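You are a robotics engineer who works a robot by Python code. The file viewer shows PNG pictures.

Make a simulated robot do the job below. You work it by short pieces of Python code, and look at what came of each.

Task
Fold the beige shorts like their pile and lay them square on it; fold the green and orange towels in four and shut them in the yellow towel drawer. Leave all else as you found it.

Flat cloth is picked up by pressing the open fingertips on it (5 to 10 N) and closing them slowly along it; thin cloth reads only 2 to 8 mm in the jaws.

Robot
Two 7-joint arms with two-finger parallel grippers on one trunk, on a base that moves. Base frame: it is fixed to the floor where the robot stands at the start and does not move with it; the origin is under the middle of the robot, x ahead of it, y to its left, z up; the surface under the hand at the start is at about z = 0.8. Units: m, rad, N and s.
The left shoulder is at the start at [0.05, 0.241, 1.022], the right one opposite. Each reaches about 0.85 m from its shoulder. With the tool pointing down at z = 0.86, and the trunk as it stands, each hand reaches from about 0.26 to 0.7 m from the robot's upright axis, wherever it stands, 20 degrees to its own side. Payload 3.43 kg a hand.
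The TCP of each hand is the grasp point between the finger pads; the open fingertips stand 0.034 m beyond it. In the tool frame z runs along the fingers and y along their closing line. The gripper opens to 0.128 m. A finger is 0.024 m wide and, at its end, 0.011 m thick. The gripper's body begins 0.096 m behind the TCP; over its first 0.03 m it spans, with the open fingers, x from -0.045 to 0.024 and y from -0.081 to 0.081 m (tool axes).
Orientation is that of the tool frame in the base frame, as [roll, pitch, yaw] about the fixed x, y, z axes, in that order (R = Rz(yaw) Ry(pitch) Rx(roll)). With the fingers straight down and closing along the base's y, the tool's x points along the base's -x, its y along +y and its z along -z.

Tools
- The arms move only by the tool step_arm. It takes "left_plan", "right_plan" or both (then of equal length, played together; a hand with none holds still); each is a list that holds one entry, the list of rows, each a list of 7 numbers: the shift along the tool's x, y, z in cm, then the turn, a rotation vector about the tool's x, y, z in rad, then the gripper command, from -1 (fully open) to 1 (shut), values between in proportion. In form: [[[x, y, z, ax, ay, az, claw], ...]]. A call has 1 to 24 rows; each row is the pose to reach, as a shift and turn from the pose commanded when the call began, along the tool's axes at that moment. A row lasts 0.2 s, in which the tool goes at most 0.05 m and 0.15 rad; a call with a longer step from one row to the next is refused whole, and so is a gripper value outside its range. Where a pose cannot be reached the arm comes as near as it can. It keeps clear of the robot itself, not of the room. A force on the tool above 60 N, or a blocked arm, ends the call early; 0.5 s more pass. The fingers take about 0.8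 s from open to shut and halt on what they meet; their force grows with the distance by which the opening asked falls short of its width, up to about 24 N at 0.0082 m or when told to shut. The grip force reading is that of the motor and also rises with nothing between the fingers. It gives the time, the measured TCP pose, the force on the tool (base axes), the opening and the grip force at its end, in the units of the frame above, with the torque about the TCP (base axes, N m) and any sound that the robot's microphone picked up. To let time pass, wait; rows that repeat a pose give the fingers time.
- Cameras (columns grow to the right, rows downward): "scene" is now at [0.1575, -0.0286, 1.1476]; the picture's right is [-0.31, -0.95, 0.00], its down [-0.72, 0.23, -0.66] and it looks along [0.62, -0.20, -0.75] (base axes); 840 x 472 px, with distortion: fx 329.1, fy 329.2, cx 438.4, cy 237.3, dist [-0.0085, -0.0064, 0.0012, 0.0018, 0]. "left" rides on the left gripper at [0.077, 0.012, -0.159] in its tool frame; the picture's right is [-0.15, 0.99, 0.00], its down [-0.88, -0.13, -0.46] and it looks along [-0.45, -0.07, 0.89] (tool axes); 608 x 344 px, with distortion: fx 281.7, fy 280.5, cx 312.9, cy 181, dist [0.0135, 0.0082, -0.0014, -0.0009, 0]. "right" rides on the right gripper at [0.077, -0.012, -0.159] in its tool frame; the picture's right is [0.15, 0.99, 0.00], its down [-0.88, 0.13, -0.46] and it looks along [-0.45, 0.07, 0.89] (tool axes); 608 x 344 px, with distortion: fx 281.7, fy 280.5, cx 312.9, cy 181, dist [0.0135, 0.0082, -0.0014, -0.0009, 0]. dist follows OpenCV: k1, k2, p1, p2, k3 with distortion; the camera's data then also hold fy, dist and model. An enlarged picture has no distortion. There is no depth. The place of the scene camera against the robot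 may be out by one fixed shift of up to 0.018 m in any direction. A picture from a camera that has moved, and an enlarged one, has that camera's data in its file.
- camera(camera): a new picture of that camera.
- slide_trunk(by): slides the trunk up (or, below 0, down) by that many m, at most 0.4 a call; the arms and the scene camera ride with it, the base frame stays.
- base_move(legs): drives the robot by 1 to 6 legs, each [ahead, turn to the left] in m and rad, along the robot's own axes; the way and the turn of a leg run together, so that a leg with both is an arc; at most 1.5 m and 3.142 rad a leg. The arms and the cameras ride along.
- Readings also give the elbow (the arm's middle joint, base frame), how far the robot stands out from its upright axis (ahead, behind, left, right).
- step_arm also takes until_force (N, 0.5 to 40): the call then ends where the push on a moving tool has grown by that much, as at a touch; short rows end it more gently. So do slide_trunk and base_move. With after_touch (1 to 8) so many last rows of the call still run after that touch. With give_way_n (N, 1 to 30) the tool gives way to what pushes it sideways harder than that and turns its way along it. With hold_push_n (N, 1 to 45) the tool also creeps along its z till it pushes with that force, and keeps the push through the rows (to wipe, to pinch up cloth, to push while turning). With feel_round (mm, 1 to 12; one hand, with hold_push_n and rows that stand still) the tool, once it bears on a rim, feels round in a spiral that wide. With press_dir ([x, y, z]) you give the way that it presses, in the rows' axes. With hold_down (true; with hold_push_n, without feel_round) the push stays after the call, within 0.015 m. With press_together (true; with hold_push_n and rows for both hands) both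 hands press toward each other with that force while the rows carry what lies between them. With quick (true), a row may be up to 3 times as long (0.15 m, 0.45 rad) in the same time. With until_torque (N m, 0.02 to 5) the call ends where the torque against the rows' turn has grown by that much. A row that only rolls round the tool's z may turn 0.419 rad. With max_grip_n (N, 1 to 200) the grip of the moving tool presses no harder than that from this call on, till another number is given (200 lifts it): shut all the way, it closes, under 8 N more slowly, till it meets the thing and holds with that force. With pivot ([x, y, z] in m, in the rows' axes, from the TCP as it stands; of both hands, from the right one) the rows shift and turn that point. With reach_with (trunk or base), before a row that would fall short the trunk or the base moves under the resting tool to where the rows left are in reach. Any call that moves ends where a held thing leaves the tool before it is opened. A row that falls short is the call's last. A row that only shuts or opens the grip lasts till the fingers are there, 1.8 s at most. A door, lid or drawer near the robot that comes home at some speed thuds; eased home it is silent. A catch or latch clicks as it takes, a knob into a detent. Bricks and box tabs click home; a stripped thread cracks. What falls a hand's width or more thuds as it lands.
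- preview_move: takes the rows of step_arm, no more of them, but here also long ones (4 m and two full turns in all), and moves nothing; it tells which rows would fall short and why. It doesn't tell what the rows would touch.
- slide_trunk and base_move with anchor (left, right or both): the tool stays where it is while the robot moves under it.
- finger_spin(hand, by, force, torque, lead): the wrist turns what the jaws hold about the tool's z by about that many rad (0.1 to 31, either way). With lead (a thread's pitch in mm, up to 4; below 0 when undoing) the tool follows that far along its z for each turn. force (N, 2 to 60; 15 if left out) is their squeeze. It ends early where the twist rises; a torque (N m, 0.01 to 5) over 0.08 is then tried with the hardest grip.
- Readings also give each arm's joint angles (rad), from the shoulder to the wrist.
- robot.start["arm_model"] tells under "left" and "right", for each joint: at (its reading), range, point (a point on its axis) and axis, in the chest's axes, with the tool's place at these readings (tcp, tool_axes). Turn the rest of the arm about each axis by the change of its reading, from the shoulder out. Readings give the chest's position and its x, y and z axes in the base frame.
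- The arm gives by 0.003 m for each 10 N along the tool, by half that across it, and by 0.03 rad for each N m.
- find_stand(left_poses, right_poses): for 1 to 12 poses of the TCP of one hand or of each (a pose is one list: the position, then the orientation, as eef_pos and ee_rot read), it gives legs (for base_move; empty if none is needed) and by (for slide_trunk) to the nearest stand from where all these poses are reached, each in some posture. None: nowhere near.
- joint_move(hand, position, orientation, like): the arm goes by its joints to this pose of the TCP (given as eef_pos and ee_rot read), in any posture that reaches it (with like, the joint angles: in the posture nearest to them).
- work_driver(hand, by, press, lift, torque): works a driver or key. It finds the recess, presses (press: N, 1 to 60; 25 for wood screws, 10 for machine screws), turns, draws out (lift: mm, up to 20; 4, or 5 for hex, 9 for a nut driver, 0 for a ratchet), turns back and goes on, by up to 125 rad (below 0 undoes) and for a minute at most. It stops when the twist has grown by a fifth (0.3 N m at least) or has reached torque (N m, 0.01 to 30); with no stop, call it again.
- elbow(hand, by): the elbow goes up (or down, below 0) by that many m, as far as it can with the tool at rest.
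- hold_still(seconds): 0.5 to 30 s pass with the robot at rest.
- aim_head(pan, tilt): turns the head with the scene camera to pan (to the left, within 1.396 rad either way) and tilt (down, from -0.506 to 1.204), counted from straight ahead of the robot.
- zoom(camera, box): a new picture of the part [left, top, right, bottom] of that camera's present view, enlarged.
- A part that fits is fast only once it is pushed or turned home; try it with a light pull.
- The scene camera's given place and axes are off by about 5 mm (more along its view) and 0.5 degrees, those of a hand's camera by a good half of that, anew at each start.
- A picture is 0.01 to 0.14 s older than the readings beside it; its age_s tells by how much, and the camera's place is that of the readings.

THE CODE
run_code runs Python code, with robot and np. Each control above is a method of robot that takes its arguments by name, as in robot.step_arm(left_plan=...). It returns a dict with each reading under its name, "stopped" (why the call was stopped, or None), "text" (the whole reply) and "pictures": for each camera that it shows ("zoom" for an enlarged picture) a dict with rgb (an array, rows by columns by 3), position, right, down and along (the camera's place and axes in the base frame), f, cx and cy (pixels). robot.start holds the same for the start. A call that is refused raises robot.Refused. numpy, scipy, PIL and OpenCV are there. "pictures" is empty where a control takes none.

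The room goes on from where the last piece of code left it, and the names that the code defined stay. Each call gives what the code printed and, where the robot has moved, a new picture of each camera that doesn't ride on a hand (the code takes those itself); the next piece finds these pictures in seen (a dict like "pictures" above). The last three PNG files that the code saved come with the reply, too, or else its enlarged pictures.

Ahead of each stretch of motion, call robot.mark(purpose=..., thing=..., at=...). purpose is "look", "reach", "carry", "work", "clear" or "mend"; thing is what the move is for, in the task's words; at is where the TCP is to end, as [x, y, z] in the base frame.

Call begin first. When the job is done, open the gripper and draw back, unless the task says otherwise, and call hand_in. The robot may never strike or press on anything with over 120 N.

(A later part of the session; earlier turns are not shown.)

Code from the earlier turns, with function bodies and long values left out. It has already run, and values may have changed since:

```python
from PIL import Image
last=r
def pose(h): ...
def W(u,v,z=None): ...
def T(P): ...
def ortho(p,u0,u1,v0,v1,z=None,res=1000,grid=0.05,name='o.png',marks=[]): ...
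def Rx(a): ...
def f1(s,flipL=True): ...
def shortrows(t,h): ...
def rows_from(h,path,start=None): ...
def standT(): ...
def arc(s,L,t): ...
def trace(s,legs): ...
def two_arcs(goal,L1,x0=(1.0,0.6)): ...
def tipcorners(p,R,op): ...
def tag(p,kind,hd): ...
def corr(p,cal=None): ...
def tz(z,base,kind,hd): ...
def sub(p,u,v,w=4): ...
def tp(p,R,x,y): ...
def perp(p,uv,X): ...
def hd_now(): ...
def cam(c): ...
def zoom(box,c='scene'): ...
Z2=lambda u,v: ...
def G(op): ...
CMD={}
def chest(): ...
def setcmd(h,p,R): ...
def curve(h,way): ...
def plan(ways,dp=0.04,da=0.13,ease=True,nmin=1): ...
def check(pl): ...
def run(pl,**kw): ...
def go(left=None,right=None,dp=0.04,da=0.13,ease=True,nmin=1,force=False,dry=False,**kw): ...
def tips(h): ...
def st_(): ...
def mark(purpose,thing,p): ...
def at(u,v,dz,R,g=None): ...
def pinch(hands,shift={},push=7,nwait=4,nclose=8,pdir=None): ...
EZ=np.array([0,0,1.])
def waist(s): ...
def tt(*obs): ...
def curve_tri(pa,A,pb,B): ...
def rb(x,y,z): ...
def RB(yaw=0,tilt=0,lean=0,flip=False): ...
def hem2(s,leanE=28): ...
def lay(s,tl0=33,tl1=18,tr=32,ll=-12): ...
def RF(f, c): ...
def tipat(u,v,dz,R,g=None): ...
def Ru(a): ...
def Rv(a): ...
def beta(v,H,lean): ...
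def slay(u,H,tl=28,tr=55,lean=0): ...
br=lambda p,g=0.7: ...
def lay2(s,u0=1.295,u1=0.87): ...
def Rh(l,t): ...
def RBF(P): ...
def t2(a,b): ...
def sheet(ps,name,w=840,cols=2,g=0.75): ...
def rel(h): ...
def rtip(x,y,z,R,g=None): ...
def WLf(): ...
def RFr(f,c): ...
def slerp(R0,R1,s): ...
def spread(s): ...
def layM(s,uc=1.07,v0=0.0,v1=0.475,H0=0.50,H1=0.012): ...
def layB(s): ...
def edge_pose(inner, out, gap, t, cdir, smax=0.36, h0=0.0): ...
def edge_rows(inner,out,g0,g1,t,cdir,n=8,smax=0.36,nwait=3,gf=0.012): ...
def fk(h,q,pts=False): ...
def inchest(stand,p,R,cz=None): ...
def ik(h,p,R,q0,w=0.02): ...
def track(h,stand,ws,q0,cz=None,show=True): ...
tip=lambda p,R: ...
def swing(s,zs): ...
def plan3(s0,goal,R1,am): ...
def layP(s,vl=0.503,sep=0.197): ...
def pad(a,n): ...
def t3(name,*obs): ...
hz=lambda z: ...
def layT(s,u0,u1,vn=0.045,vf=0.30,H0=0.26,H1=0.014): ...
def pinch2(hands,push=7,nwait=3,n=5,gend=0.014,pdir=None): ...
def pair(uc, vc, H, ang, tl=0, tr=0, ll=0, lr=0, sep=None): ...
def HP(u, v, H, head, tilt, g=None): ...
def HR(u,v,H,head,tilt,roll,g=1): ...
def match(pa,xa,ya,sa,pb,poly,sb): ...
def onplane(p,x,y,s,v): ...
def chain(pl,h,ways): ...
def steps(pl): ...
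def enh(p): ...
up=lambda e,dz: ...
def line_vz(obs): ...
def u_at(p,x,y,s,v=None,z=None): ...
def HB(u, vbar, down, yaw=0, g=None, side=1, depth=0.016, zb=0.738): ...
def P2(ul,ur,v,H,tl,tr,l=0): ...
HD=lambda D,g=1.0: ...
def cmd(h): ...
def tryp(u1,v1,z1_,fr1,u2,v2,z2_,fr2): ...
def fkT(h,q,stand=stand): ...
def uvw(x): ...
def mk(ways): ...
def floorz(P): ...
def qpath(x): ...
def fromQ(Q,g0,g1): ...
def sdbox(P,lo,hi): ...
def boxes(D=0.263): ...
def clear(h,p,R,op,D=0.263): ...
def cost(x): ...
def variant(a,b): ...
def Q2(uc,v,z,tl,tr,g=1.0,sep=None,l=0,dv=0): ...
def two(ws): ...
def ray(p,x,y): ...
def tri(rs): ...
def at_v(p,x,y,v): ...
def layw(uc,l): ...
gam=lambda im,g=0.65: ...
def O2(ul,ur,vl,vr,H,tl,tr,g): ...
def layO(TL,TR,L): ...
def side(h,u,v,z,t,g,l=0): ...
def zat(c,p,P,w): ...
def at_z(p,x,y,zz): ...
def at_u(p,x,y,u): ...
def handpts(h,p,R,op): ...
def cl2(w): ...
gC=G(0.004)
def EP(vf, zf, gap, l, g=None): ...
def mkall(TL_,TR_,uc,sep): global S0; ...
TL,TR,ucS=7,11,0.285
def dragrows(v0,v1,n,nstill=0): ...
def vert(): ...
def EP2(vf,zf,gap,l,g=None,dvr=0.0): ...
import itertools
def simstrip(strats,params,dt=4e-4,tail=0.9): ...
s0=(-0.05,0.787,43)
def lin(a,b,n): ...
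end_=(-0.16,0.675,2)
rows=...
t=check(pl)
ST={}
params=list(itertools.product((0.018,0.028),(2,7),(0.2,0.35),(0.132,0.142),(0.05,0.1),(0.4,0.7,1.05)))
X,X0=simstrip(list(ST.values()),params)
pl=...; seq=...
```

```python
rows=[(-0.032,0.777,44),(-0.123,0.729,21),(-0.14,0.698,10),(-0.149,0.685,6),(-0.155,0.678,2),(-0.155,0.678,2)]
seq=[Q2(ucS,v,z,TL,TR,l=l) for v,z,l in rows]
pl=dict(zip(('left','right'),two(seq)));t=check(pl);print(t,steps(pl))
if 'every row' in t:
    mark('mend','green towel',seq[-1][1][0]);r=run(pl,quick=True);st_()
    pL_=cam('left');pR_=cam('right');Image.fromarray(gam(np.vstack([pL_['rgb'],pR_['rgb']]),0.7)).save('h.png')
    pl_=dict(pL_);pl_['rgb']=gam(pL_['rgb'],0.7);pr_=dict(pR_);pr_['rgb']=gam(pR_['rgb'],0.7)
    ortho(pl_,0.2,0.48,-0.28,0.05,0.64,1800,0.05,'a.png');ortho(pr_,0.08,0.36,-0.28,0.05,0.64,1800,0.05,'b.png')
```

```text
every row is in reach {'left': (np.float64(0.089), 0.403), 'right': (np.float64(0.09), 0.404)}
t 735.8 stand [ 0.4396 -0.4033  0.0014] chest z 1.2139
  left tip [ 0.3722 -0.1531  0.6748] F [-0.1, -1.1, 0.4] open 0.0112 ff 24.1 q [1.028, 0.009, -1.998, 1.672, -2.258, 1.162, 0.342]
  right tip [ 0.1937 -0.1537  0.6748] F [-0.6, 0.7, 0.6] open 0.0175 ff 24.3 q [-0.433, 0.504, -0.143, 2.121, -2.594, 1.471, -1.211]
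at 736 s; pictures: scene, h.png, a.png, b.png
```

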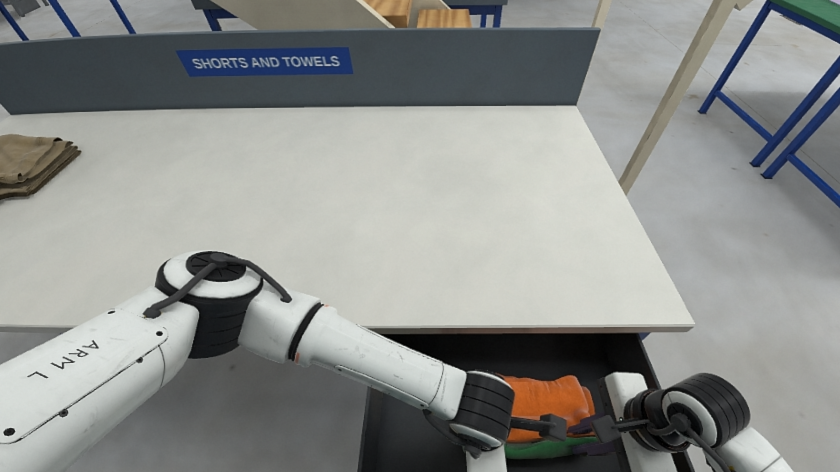

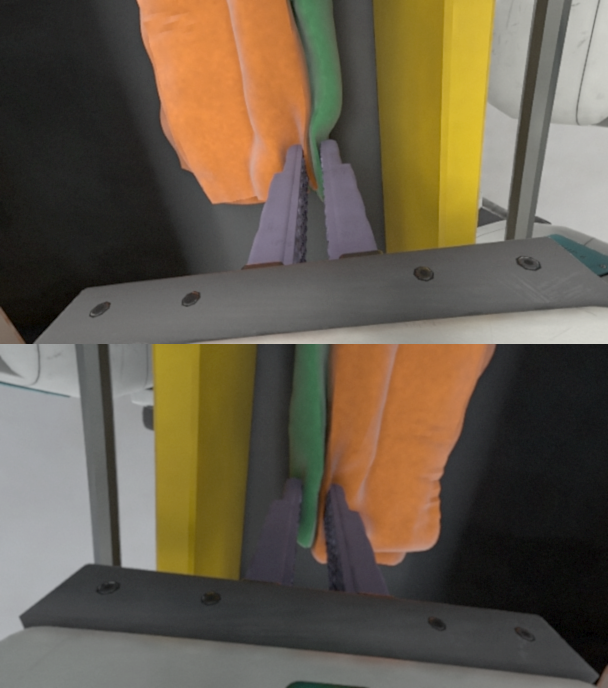

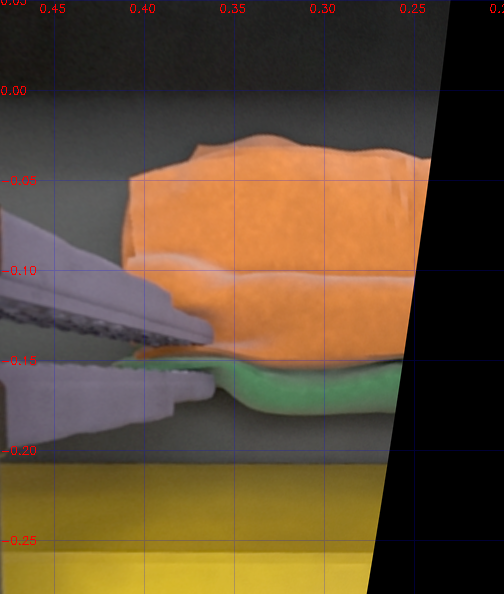

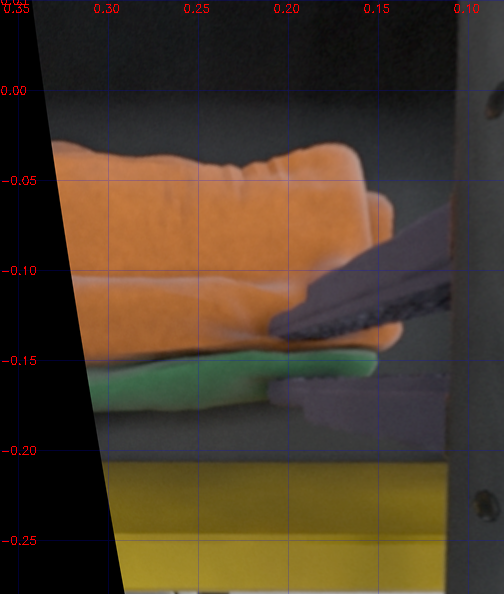

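```python
g34=G(0.034)
seq=[Q2(ucS,-0.16,0.674,TL,TR,l=0),Q2(ucS,-0.163,0.671,TL,TR,g=G(0.026),l=-1),Q2(ucS,-0.165,0.669,TL,TR,g=g34,l=-3),Q2(ucS,-0.168,0.667,TL,TR,g=g34,l=-5),Q2(ucS,-0.172,0.666,TL,TR,g=g34,l=-7),Q2(ucS,-0.175,0.668,TL,TR,g=g34,l=-8),
     Q2(ucS,-0.175,0.683,TL,TR,g=g34,l=-8),Q2(ucS,-0.171,0.712,TL,TR,g=g34,l=-6),Q2(ucS,-0.162,0.748,TL+1,TR+1,g=G(0.036),l=-4,sep=0.162),Q2(ucS,-0.15,0.782,TL+5,TR+4,g=G(0.04),l=-2,sep=0.19)]
pl=dict(zip(('left','right'),two(seq)))
chain(pl,'left',[(side('left',0.46,-0.13,0.812,24,G(0.06)),3),(side('left',0.57,-0.112,0.812,43,G(0.095)),4),(side('left',0.60,-0.11,0.81,48,G(0.1)),2)])
chain(pl,'right',[(side('right',0.14,-0.143,0.808,25,G(0.05)),3),(side('right',0.088,-0.14,0.807,38,G(0.066)),4),(side('right',0.075,-0.14,0.805,42,G(0.07)),2)])
print([round(float(min(min(clear(h,*pl[h][i][:2],max(0.018,0.064*(1-pl[h][i][2]))).values()) for h in pl)),3) for i in range(len(pl['left']))])
t=check(pl);print(t,steps(pl))
if 'every row' in t:
    mark('clear','green towel',pl['left'][-1][0]);run(pl);st_()
    pL_=cam('left');pR_=cam('right');Image.fromarray(gam(np.vstack([pL_['rgb'],pR_['rgb']]),0.8)).save('h.png')
    z3=zat('left',pL_,W(0.405,-0.12,0.64),75);Image.fromarray(gam(z3['rgb'],0.7)).resize((1216,692),Image.BICUBIC).save('z3.png')
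    z2=zat('right',pR_,W(0.16,-0.12,0.64),80);Image.fromarray(gam(z2['rgb'],0.55)).resize((1216,692),Image.BICUBIC).save('z2.png')
```

```text
[0.016, 0.011, 0.008, 0.008, 0.007, 0.006, 0.006, 0.01, 0.018, 0.032, 0.037, 0.043, 0.049, 0.048, 0.045, 0.041, 0.04, 0.038, 0.038]
every row is in reach {'left': (np.float64(0.039), 0.083), 'right': (np.float64(0.039), 0.063)}
t 743.6 stand [ 0.4396 -0.4034  0.0014] chest z 1.2141
  left tip [ 0.6075 -0.1088  0.8002] F [0.8, -3.8, -1.0] open 0.1001 ff 0.0 q [1.112, 1.326, -1.885, 2.051, -0.997, 0.545, -1.513]
  right tip [ 0.0654 -0.1384  0.7964] F [0.1, 1.4, -0.9] open 0.0702 ff 0.1 q [-0.468, 0.808, 0.476, 1.724, -1.527, 1.698, -1.73]
at 744 s; pictures: scene, h.png, z3.png, z2.png
```

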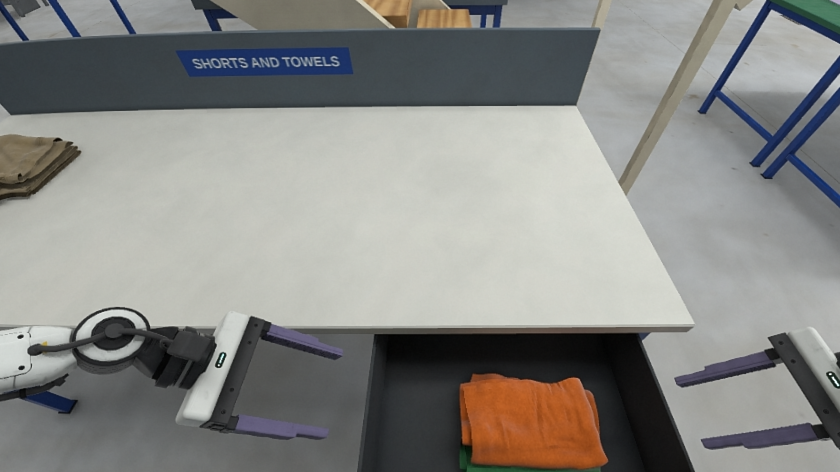

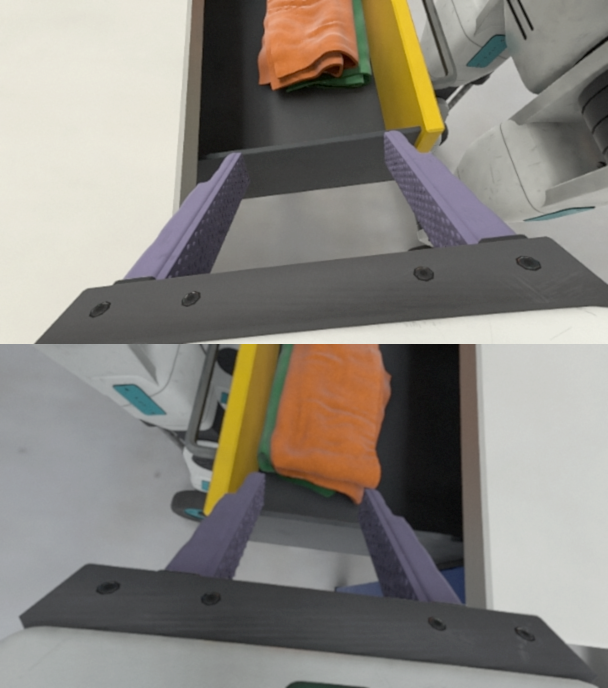

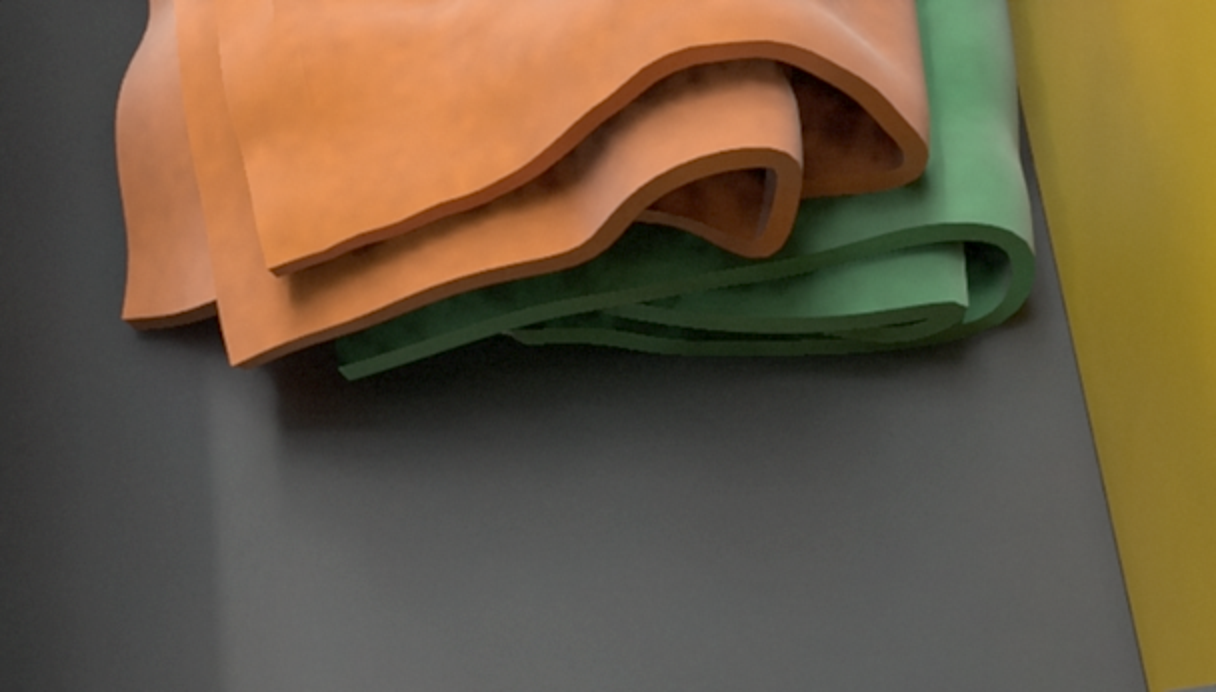

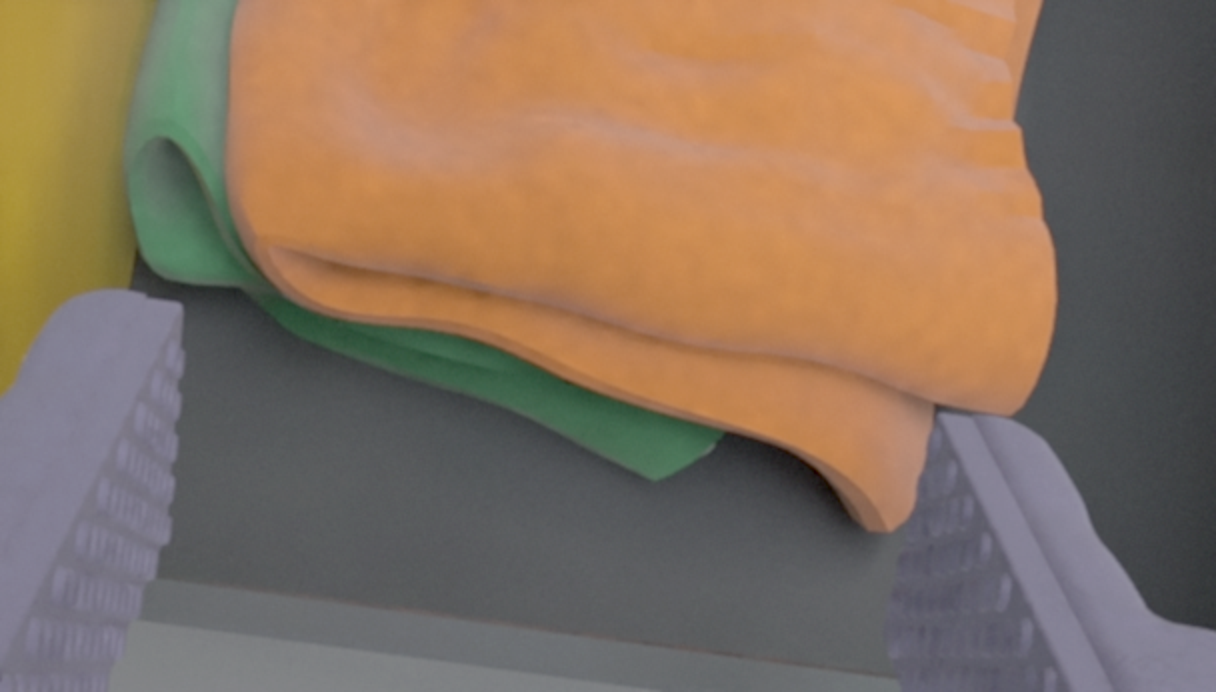

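```python
def avgzoom(c,p,P,w,n=6):
    ims=[zat(c,p,P,w) for _ in range(n)];z_=ims[0];z_=dict(z_);z_['rgb']=np.mean([i['rgb'] for i in ims],0);return z_
za=avgzoom('left',pL_,W(0.395,-0.125,0.628),40)
im=np.clip(za['rgb']/110,0,1)**0.8*255;Image.fromarray(im.astype(np.uint8)).resize((1216,692),Image.BICUBIC).save('z3.png')
zb=avgzoom('right',pR_,W(0.15,-0.125,0.628),40)
im=np.clip(zb['rgb']/90,0,1)**0.8*255;Image.fromarray(im.astype(np.uint8)).resize((1216,692),Image.BICUBIC).save('z2.png')
z1=zoom([440,362,630,472]);Image.fromarray(gam(z1['rgb'],0.75)).save('z1.png')
```

```text
at 744 s; pictures: z3.png, z2.png, z1.png
```

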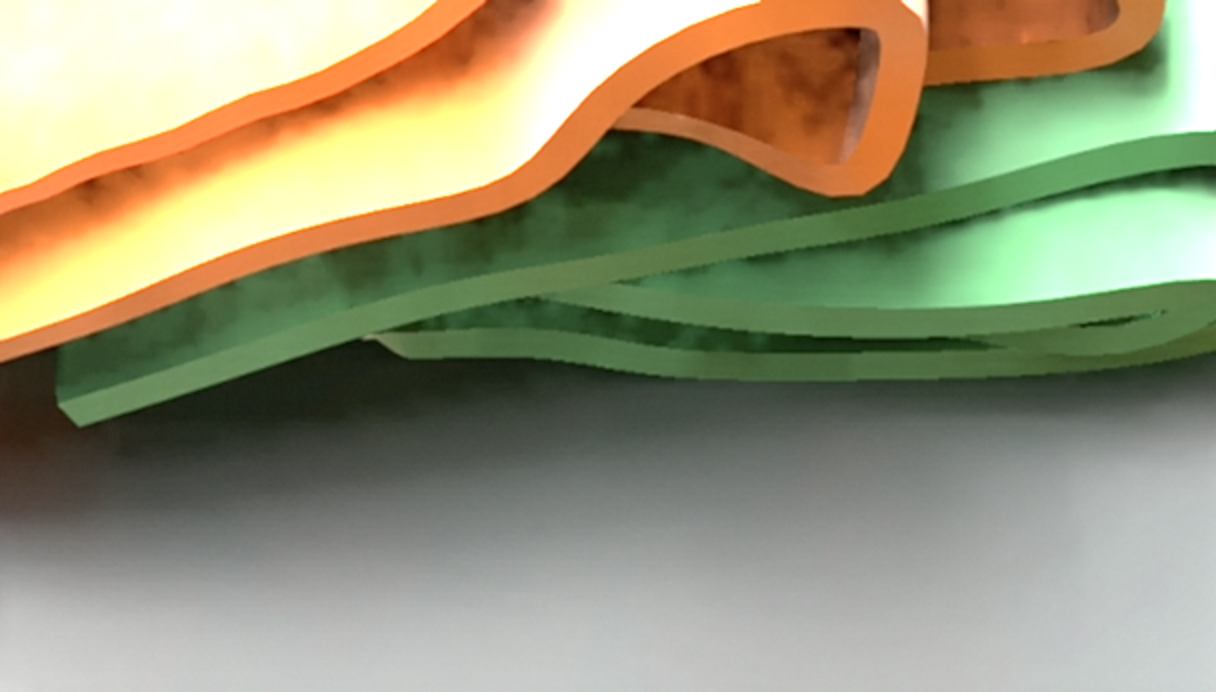

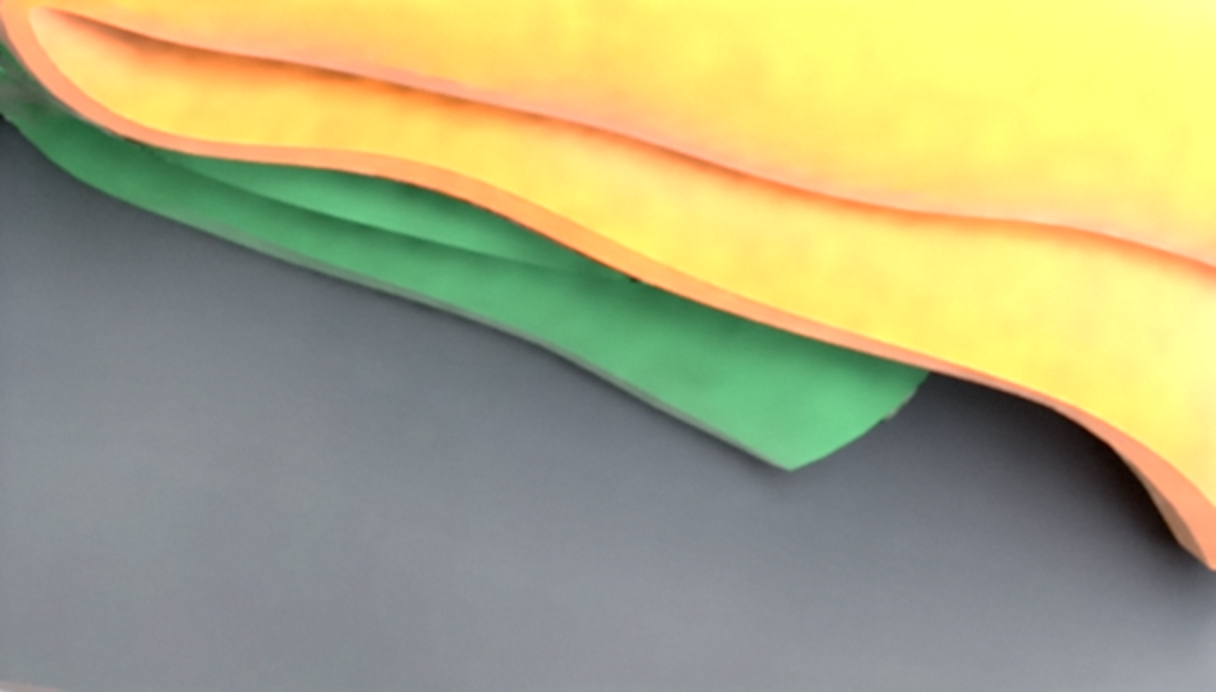

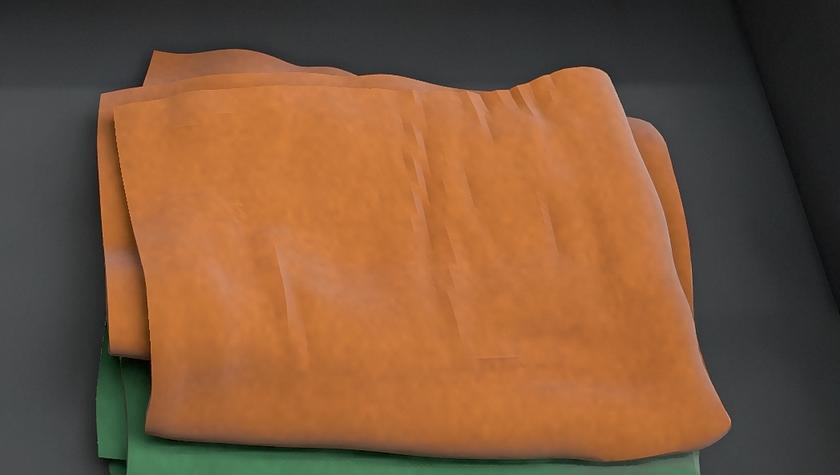

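```python
z1g=dict(z1);z1g['rgb']=gam(z1['rgb'],0.75)
ortho(z1g,0.1,0.46,-0.23,0.02,0.65,2400,0.05,'a.png')
k=z3['rgb'].shape[1]/1216
for nm,x,y,zz in(('green top corner',345,375,0.626),('green low end',515,338,0.626),('green fold',1033,262,0.638),('green inner fold',968,303,0.635),('orange fold',928,160,0.652),('orange inner fold',802,180,0.655),('orange top',272,270,0.652),('orange inner',232,362,0.644),('orange low',125,322,0.628)):
    print(nm,at_z(z3,x*k,y*k,zz))
for nm,x,y,zz in(('green low end',655,480,0.624),('orange low',885,528,0.63),('orange top',1050,330,0.65),('green fold',130,190,0.64),('orange fold',230,190,0.655)):
    print(nm,at_z(z2,x*k,y*k,zz))
```

```text
green top corner [ 0.391 -0.067  0.626]
green low end [ 0.388 -0.102  0.626]
green fold [ 0.398 -0.201  0.638]
green inner fold [ 0.403 -0.188  0.635]
orange fold [ 0.383 -0.183  0.652]
orange inner fold [ 0.386 -0.159  0.655]
orange top [ 0.386 -0.059  0.652]
orange inner [ 0.399 -0.048  0.644]
orange low [ 0.372 -0.024  0.628]
green low end [ 0.143 -0.107  0.624]
orange low [ 0.137 -0.065  0.63 ]
orange top [ 0.172 -0.042  0.65 ]
green fold [ 0.178 -0.209  0.64 ]
orange fold [ 0.173 -0.189  0.655]
at 744 s; pictures: a.png
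```

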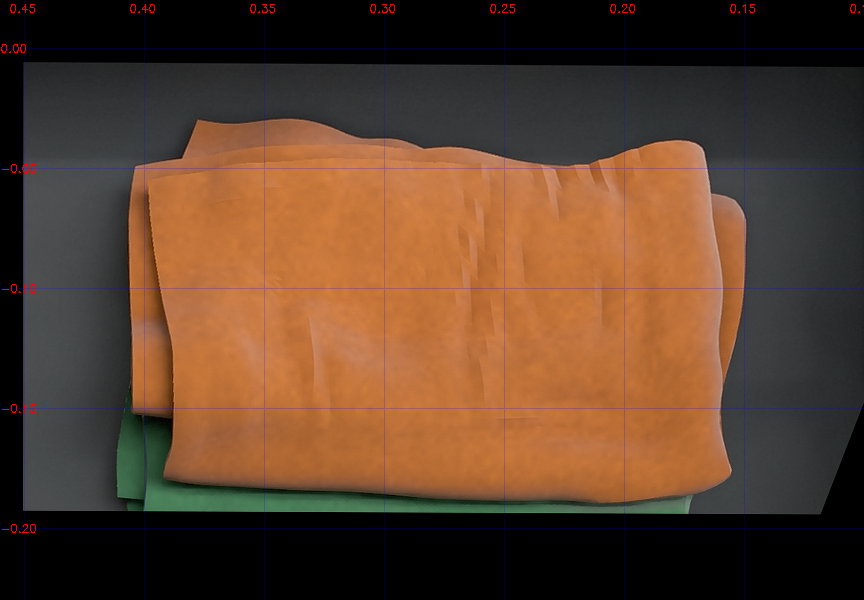

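```python
TL,TR,ucS=7,11,0.283
push=[(-0.165,-6),(-0.125,-2),(-0.10,5),(-0.07,14),(-0.05,21),(-0.03,28),(-0.016,32)]
app,PB,EPf,EPs,rest=mkall(TL,TR,ucS,0.16)
app=[Q2(ucS+0.015,-0.135,0.81,24,22,g=G(0.04),sep=0.30),Q2(ucS,-0.14,0.745,TL+3,TR+2,g=gC,l=-3,sep=0.175),Q2(ucS,-0.14,0.668,TL,TR,g=gC,l=-3.5)]
pl=plan(dict(zip(('left','right'),two(app))))
print([round(float(min(min(clear(h,*pl[h][i][:2],0.064*(1-pl[h][i][2])).values()) for h in pl)),3) for i in range(len(pl['left']))])
mark('mend','green towel',Q2(ucS,-0.018,0.66,TL,TR,l=31)[1][0])
go(*two(app))
pl=dragrows(-0.14,-0.018,16,5)
for h in pl: pl[h]=[(p-EZ*min(0.009,0.0045*(i+1)),R,g) for i,(p,R,g) in enumerate(pl[h])]
t=check(pl);print(t,steps(pl))
print([round(float(min(min(v_ for k_,v_ in clear(h,pl[h][i][0]-EZ*0.006,pl[h][i][1],0.004).items() if k_!='floor') for h in pl)),3) for i in range(len(pl['left']))])
if 'every row' in t:
    r=run(pl,hold_push_n=6,press_dir=vert());st_()
    print(T(tip(*pose('left'))),T(tip(*pose('right'))))
    pL_=cam('left');pR_=cam('right');Image.fromarray(gam(np.vstack([pL_['rgb'],pR_['rgb']]),0.6)).save('h.png')
    pl_=dict(pL_);pl_['rgb']=gam(pL_['rgb'],0.6);pr_=dict(pR_);pr_['rgb']=gam(pR_['rgb'],0.6)
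    ortho(pl_,0.2,0.48,-0.15,0.15,0.635,1800,0.05,'a.png');ortho(pr_,0.08,0.36,-0.15,0.15,0.635,1800,0.05,'b.png')
```

```text
[0.04, 0.043, 0.047, 0.054, 0.059, 0.057, 0.051, 0.056, 0.054, 0.051, 0.028]
every row is in reach {'left': (np.float64(0.007), 0.047), 'right': (np.float64(0.007), 0.047)}
[0.017, 0.013, 0.013, 0.013, 0.013, 0.012, 0.013, 0.013, 0.014, 0.017, 0.02, 0.022, 0.023, 0.021, 0.02, 0.019, 0.018, 0.017, 0.016, 0.015, 0.013]
t 751.6 stand [ 0.4396 -0.4034  0.0014] chest z 1.2141
  left tip [ 0.3716 -0.0194  0.6601] F [-2.4, -2.4, 2.8] open 0.004 ff 0.1 q [1.016, -0.065, -2.15, 1.494, -2.761, 1.203, 0.534]
  right tip [ 0.1905 -0.0196  0.661 ] F [-2.3, 1.8, 2.1] open 0.0041 ff 0.0 q [-0.354, 0.609, -0.318, 1.927, -2.812, 0.794, -1.115]
[ 0.364  -0.0198  0.6608] [ 0.2023 -0.0208  0.6629]
at 752 s; pictures: scene, h.png, a.png, b.png
```

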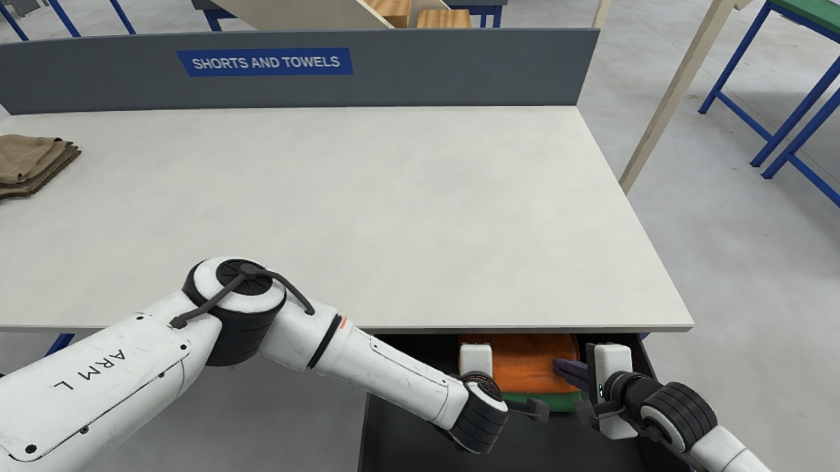

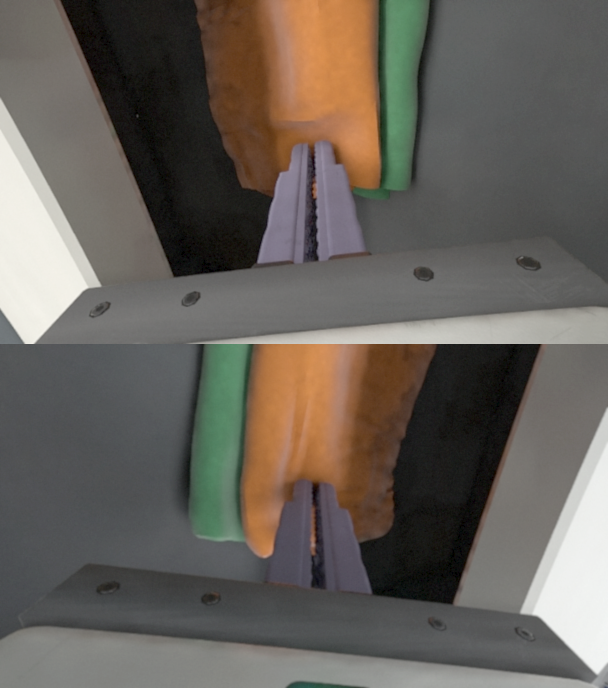

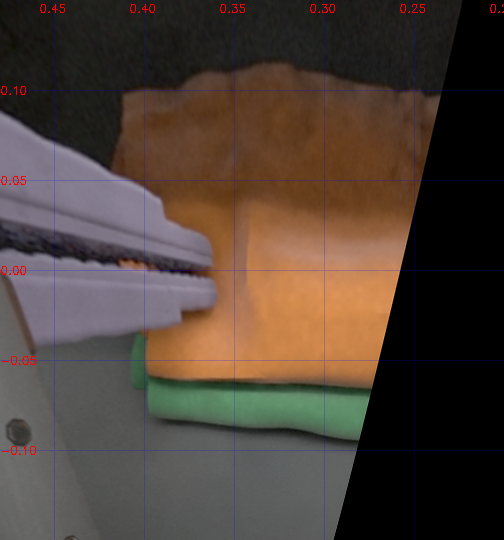

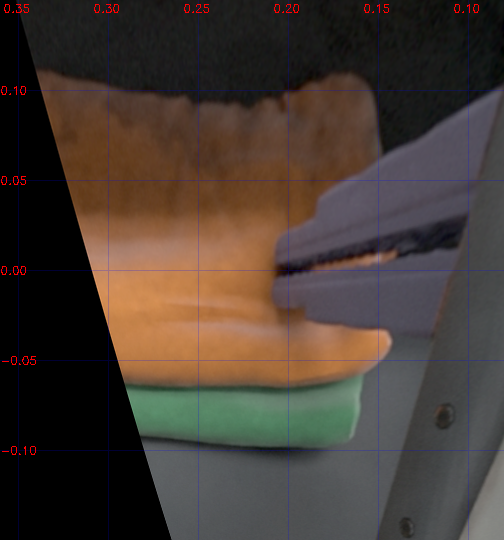

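```python
CMD.clear()
GP=0.093;l0=np.degrees(np.arcsin(0.0287/(GP+0.011)));VF=-0.014;DV=-0.006
seq=[EP2(-0.019,0.678,0.004,30),EP2(-0.019,0.693,0.032,25),EP2(-0.018,0.70,0.062,20),EP2(-0.016,0.70,GP,l0,dvr=-0.002),EP2(-0.015,0.698,GP,l0,dvr=-0.003),EP2(VF,0.69,GP,l0,dvr=-0.004),EP2(VF,0.676,GP,l0,dvr=DV),EP2(VF,0.661,GP,l0,dvr=DV)]
print([min(cl2(w)['panel'],cl2(w)['table']) for w in seq])
pl=dict(zip(('left','right'),two(seq)));t=check(pl);print(t,steps(pl))
seq2=[EP2(VF,0.655,GP,l0,dvr=DV)]+[EP2(VF,0.654,GP,l0,dvr=DV)]*4
for gp in np.linspace(GP,0.032,14)[1:]:
    l=min(29,np.degrees(np.arcsin(0.0287/(gp+0.011))));seq2.append(EP2(VF,0.654,gp,l,dvr=DV))
seq2+=[EP2(VF,0.654,0.028,29,g=G(0.024),dvr=DV),EP2(VF,0.654,0.025,29,g=1.0,dvr=DV),EP2(VF,0.654,0.024,29,g=1.0,dvr=DV)]
print([(cl2(w)['panel'],cl2(w)['table']) for w in seq2[4:-2]])
if 'every row' in t:
    mark('mend','green towel',seq2[-1][1][0]);run(pl);st_()
    pL_=cam('left');pR_=cam('right');Image.fromarray(gam(np.vstack([pL_['rgb'],pR_['rgb']]),0.6)).save('h.png')
```

```text
[0.025, 0.031, 0.023, 0.017, 0.016, 0.016, 0.016, 0.015]
every row is in reach {'left': (np.float64(0.015), 0.088), 'right': (np.float64(0.015), 0.088)}
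[(0.023, 0.015), (0.023, 0.015), (0.023, 0.014), (0.023, 0.014), (0.022, 0.015), (0.021, 0.015), (0.019, 0.016), (0.017, 0.018), (0.013, 0.02), (0.009, 0.023), (0.007, 0.024), (0.009, 0.022), (0.012, 0.02), (0.014, 0.018), (0.016, 0.016)]
t 753.6 stand [ 0.4396 -0.4034  0.0014] chest z 1.2142
  left tip [ 0.3725 -0.0581  0.6464] F [-0.6, -1.6, 1.0] open 0.0936 ff 0.2 q [1.025, -0.017, -2.061, 1.492, -2.482, 1.079, 0.346]
  right tip [ 0.1915 -0.0643  0.6468] F [-1.2, -0.1, 1.6] open 0.0934 ff 0.0 q [-0.265, 0.658, -0.37, 1.932, -2.628, 1.075, -1.096]
at 754 s; pictures: scene, h.png
```

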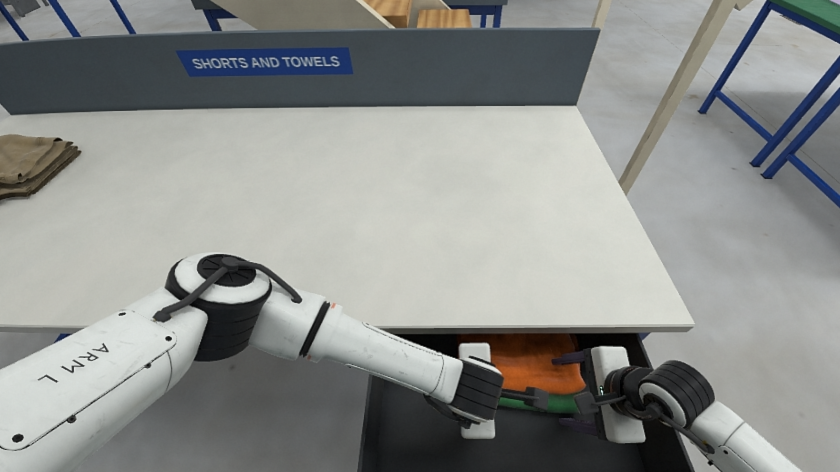

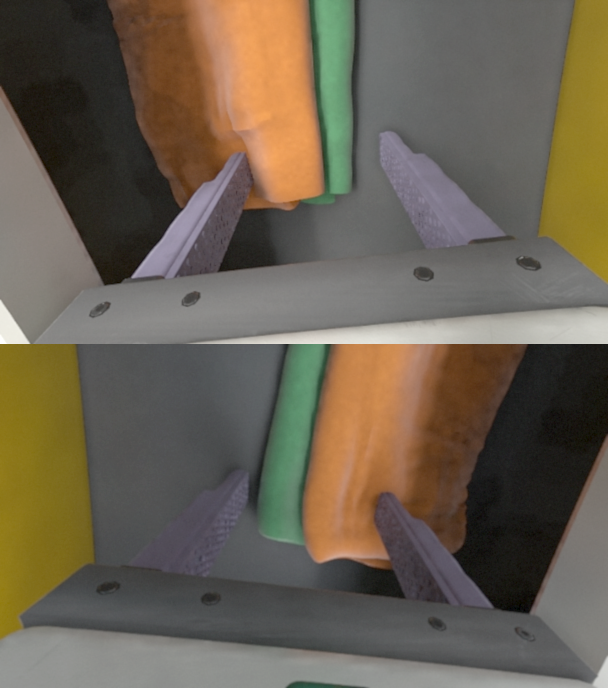

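```python
pl=dict(zip(('left','right'),two(seq2)));t=check(pl);print(t,steps(pl),len(seq2))
if 'every row' in t:
    r=run(pl,hold_push_n=8,press_dir=vert());st_()
    print(T(tip(*pose('left'))),T(tip(*pose('right'))))
    pL_=cam('left');pR_=cam('right');Image.fromarray(gam(np.vstack([pL_['rgb'],pR_['rgb']]),0.6)).save('h.png')
    z2=zoom([190,60,430,260],'right');Image.fromarray(gam(z2['rgb'],0.55)).save('z2.png')
    z3=zoom([200,60,440,260],'left');Image.fromarray(gam(z3['rgb'],0.65)).save('z3.png')
```

```text
every row is in reach {'left': (np.float64(0.002), 0.037), 'right': (np.float64(0.002), 0.037)} 21
t 758.2 stand [ 0.4396 -0.4034  0.0014] chest z 1.2141
  left tip [ 0.3711 -0.023   0.6418] F [-3.4, -1.9, 7.0] open 0.022 ff 24.5 q [0.97, -0.049, -2.128, 1.443, -2.773, 1.138, 0.497]
  right tip [ 0.1919 -0.0281  0.6423] F [-1.3, 3.3, 4.5] open 0.0239 ff 23.8 q [-0.332, 0.613, -0.354, 1.876, -2.789, 0.789, -1.108]
[ 0.3618 -0.0236  0.6429] [ 0.2037 -0.0292  0.6443]
at 759 s; pictures: scene, h.png, z2.png, z3.png
```

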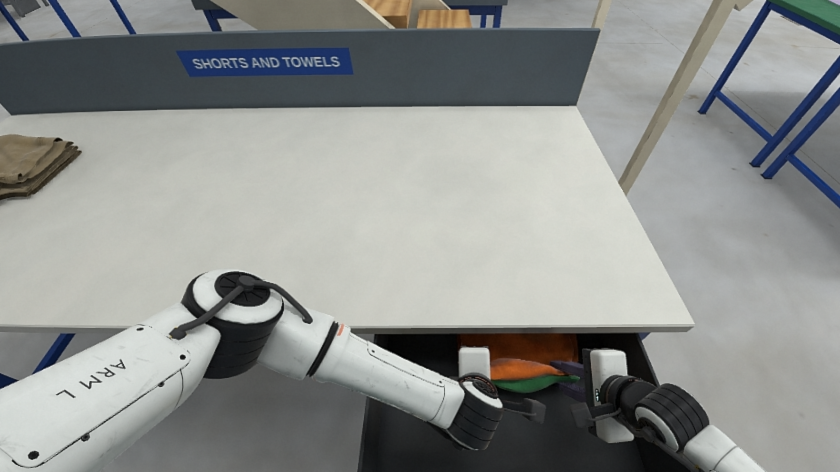

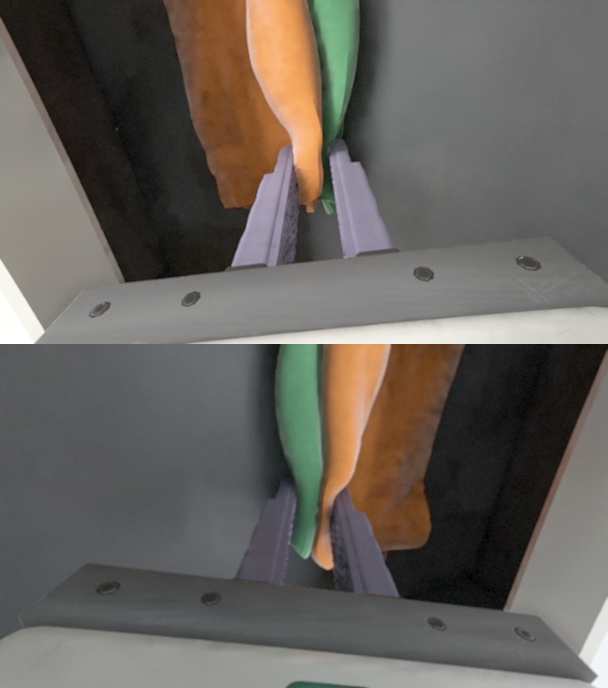

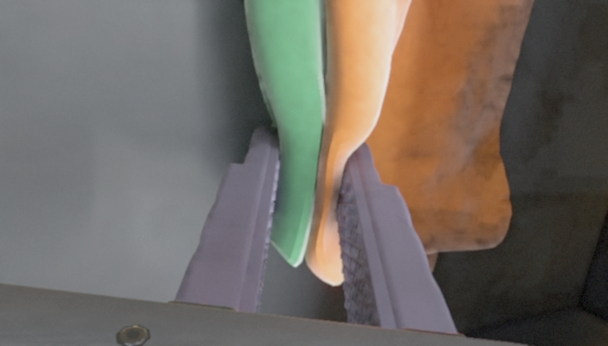

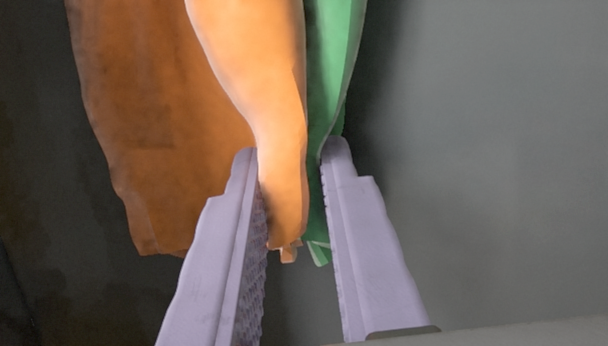

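```python
CMD.clear()
tl_=T(tip(*pose('left')));tr_=T(tip(*pose('right')));S0=np.linalg.norm((tl_-tr_)[:2])-0.001;print(S0)
def clw(w,op=0.024): return cl2((( w[0][0],w[0][1],G(op)),(w[1][0],w[1][1],G(op))))
ws_=[Q2(ucS,-0.024,0.68,TL,TR,l=34,dv=0.002),Q2(ucS,-0.02,0.725,TL,TR,l=43)]
for w in ws_: print(clw(w))
mark('mend','green towel',ws_[-1][1][0])
go(*two(ws_),dp=0.014,da=0.06);st_()
pL_=cam('left');pR_=cam('right');Image.fromarray(gam(np.vstack([pL_['rgb'],pR_['rgb']]),0.6)).save('h.png')
z2=zoom([150,0,430,240],'right');Image.fromarray(gam(z2['rgb'],0.5)).save('z2.png')
z3=zoom([200,0,480,240],'left');Image.fromarray(gam(z3['rgb'],0.55)).save('z3.png')
```

```text
0.1572144367170689
{'panel': 0.022, 'table': 0.036, 'wr': 0.043, 'floor': 0.045}
{'panel': 0.029, 'table': 0.021, 'wr': 0.048, 'floor': 0.088}
t 760.3 stand [ 0.4396 -0.4034  0.0014] chest z 1.2146
  left tip [ 0.3687 -0.0168  0.7222] F [-1.3, -2.0, -0.9] open 0.0211 ff 23.8 q [1.112, -0.126, -2.231, 1.667, -2.855, 1.442, 0.695]
  right tip [ 0.1935 -0.0177  0.722 ] F [-0.8, 2.5, -0.1] open 0.0227 ff 23.9 q [-0.565, 0.415, -0.089, 2.107, -2.855, 0.712, -1.361]
at 761 s; pictures: scene, h.png, z2.png, z3.png
```

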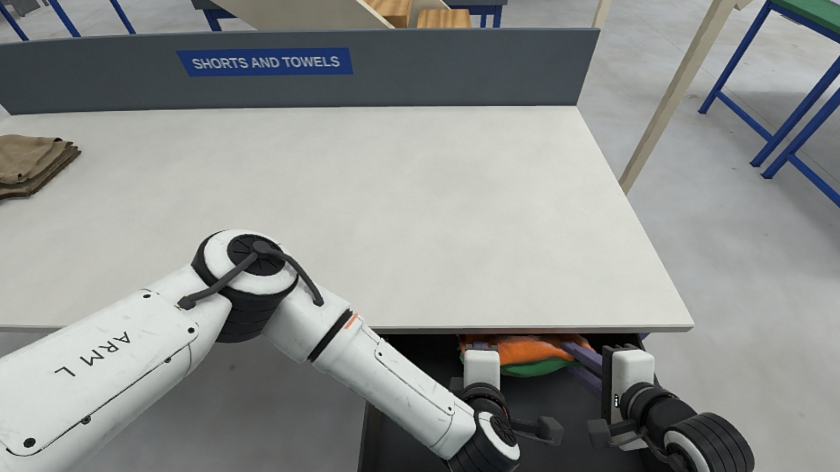

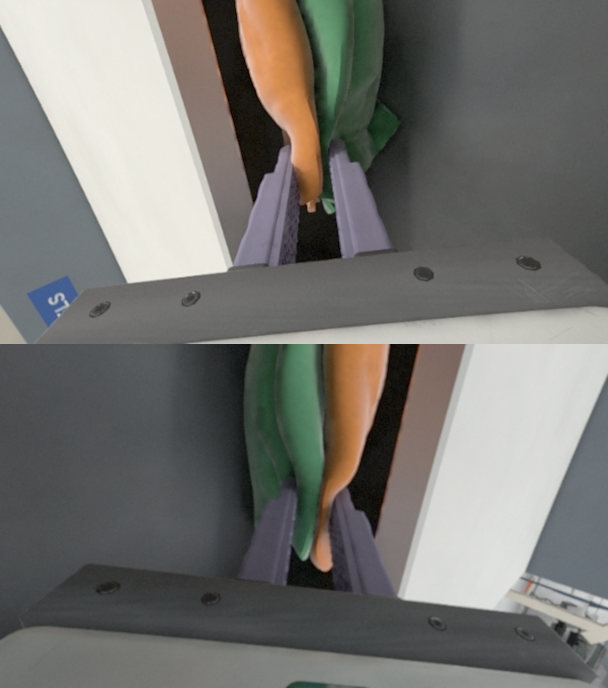

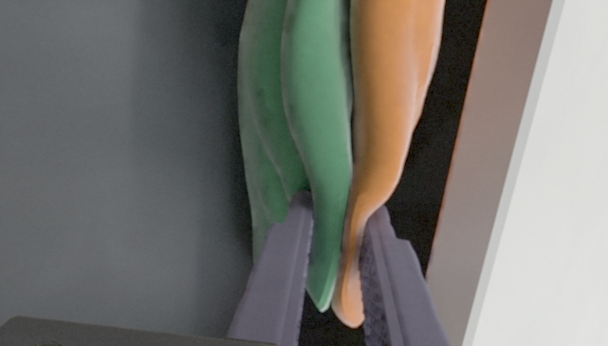

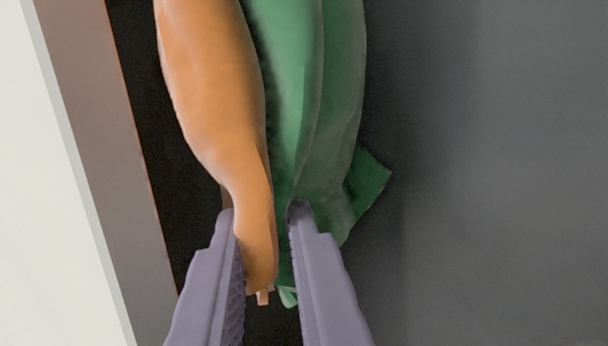

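```python
for zz in(0.624,0.64,0.66):
    print(zz,'corner',at_z(z3,392,172,zz),'hem in',at_z(z3,358,142,zz),'edge',at_z(z3,345,235,zz),'belly L',at_z(z3,365,60,zz),'belly R',at_z(z2,238,90,zz),at_z(z2,252,230,zz))
print(T(z3['position']),T(z2['position']))
za=zoom([330,70,430,190],'left');Image.fromarray(np.clip((za['rgb']/120.)**0.7*255,0,255).astype(np.uint8)).resize((1216,692),Image.BICUBIC).save('z3.png')
zb=zoom([200,90,310,220],'right');Image.fromarray(np.clip((zb['rgb']/90.)**0.7*255,0,255).astype(np.uint8)).resize((1216,692),Image.BICUBIC).save('z2.png')
```

```text
0.624 corner [ 0.357 -0.036  0.624] hem in [ 0.338 -0.013  0.624] edge [0.403 0.003 0.624] belly L [ 0.29  -0.022  0.624] belly R [ 0.261 -0.019  0.624] [0.17  0.001 0.624]
0.64 corner [ 0.354 -0.044  0.64 ] hem in [ 0.336 -0.023  0.64 ] edge [ 0.397 -0.008  0.64 ] belly L [ 0.292 -0.031  0.64 ] belly R [ 0.26  -0.029  0.64 ] [ 0.175 -0.01   0.64 ]
0.66 corner [ 0.35  -0.055  0.66 ] hem in [ 0.333 -0.036  0.66 ] edge [ 0.389 -0.022  0.66 ] belly L [ 0.293 -0.043  0.66 ] belly R [ 0.258 -0.041  0.66 ] [ 0.181 -0.024  0.66 ]
[ 0.3089 -0.1622  0.8624] [ 0.2403 -0.1646  0.8641]
at 763 s; pictures: z3.png, z2.png
```

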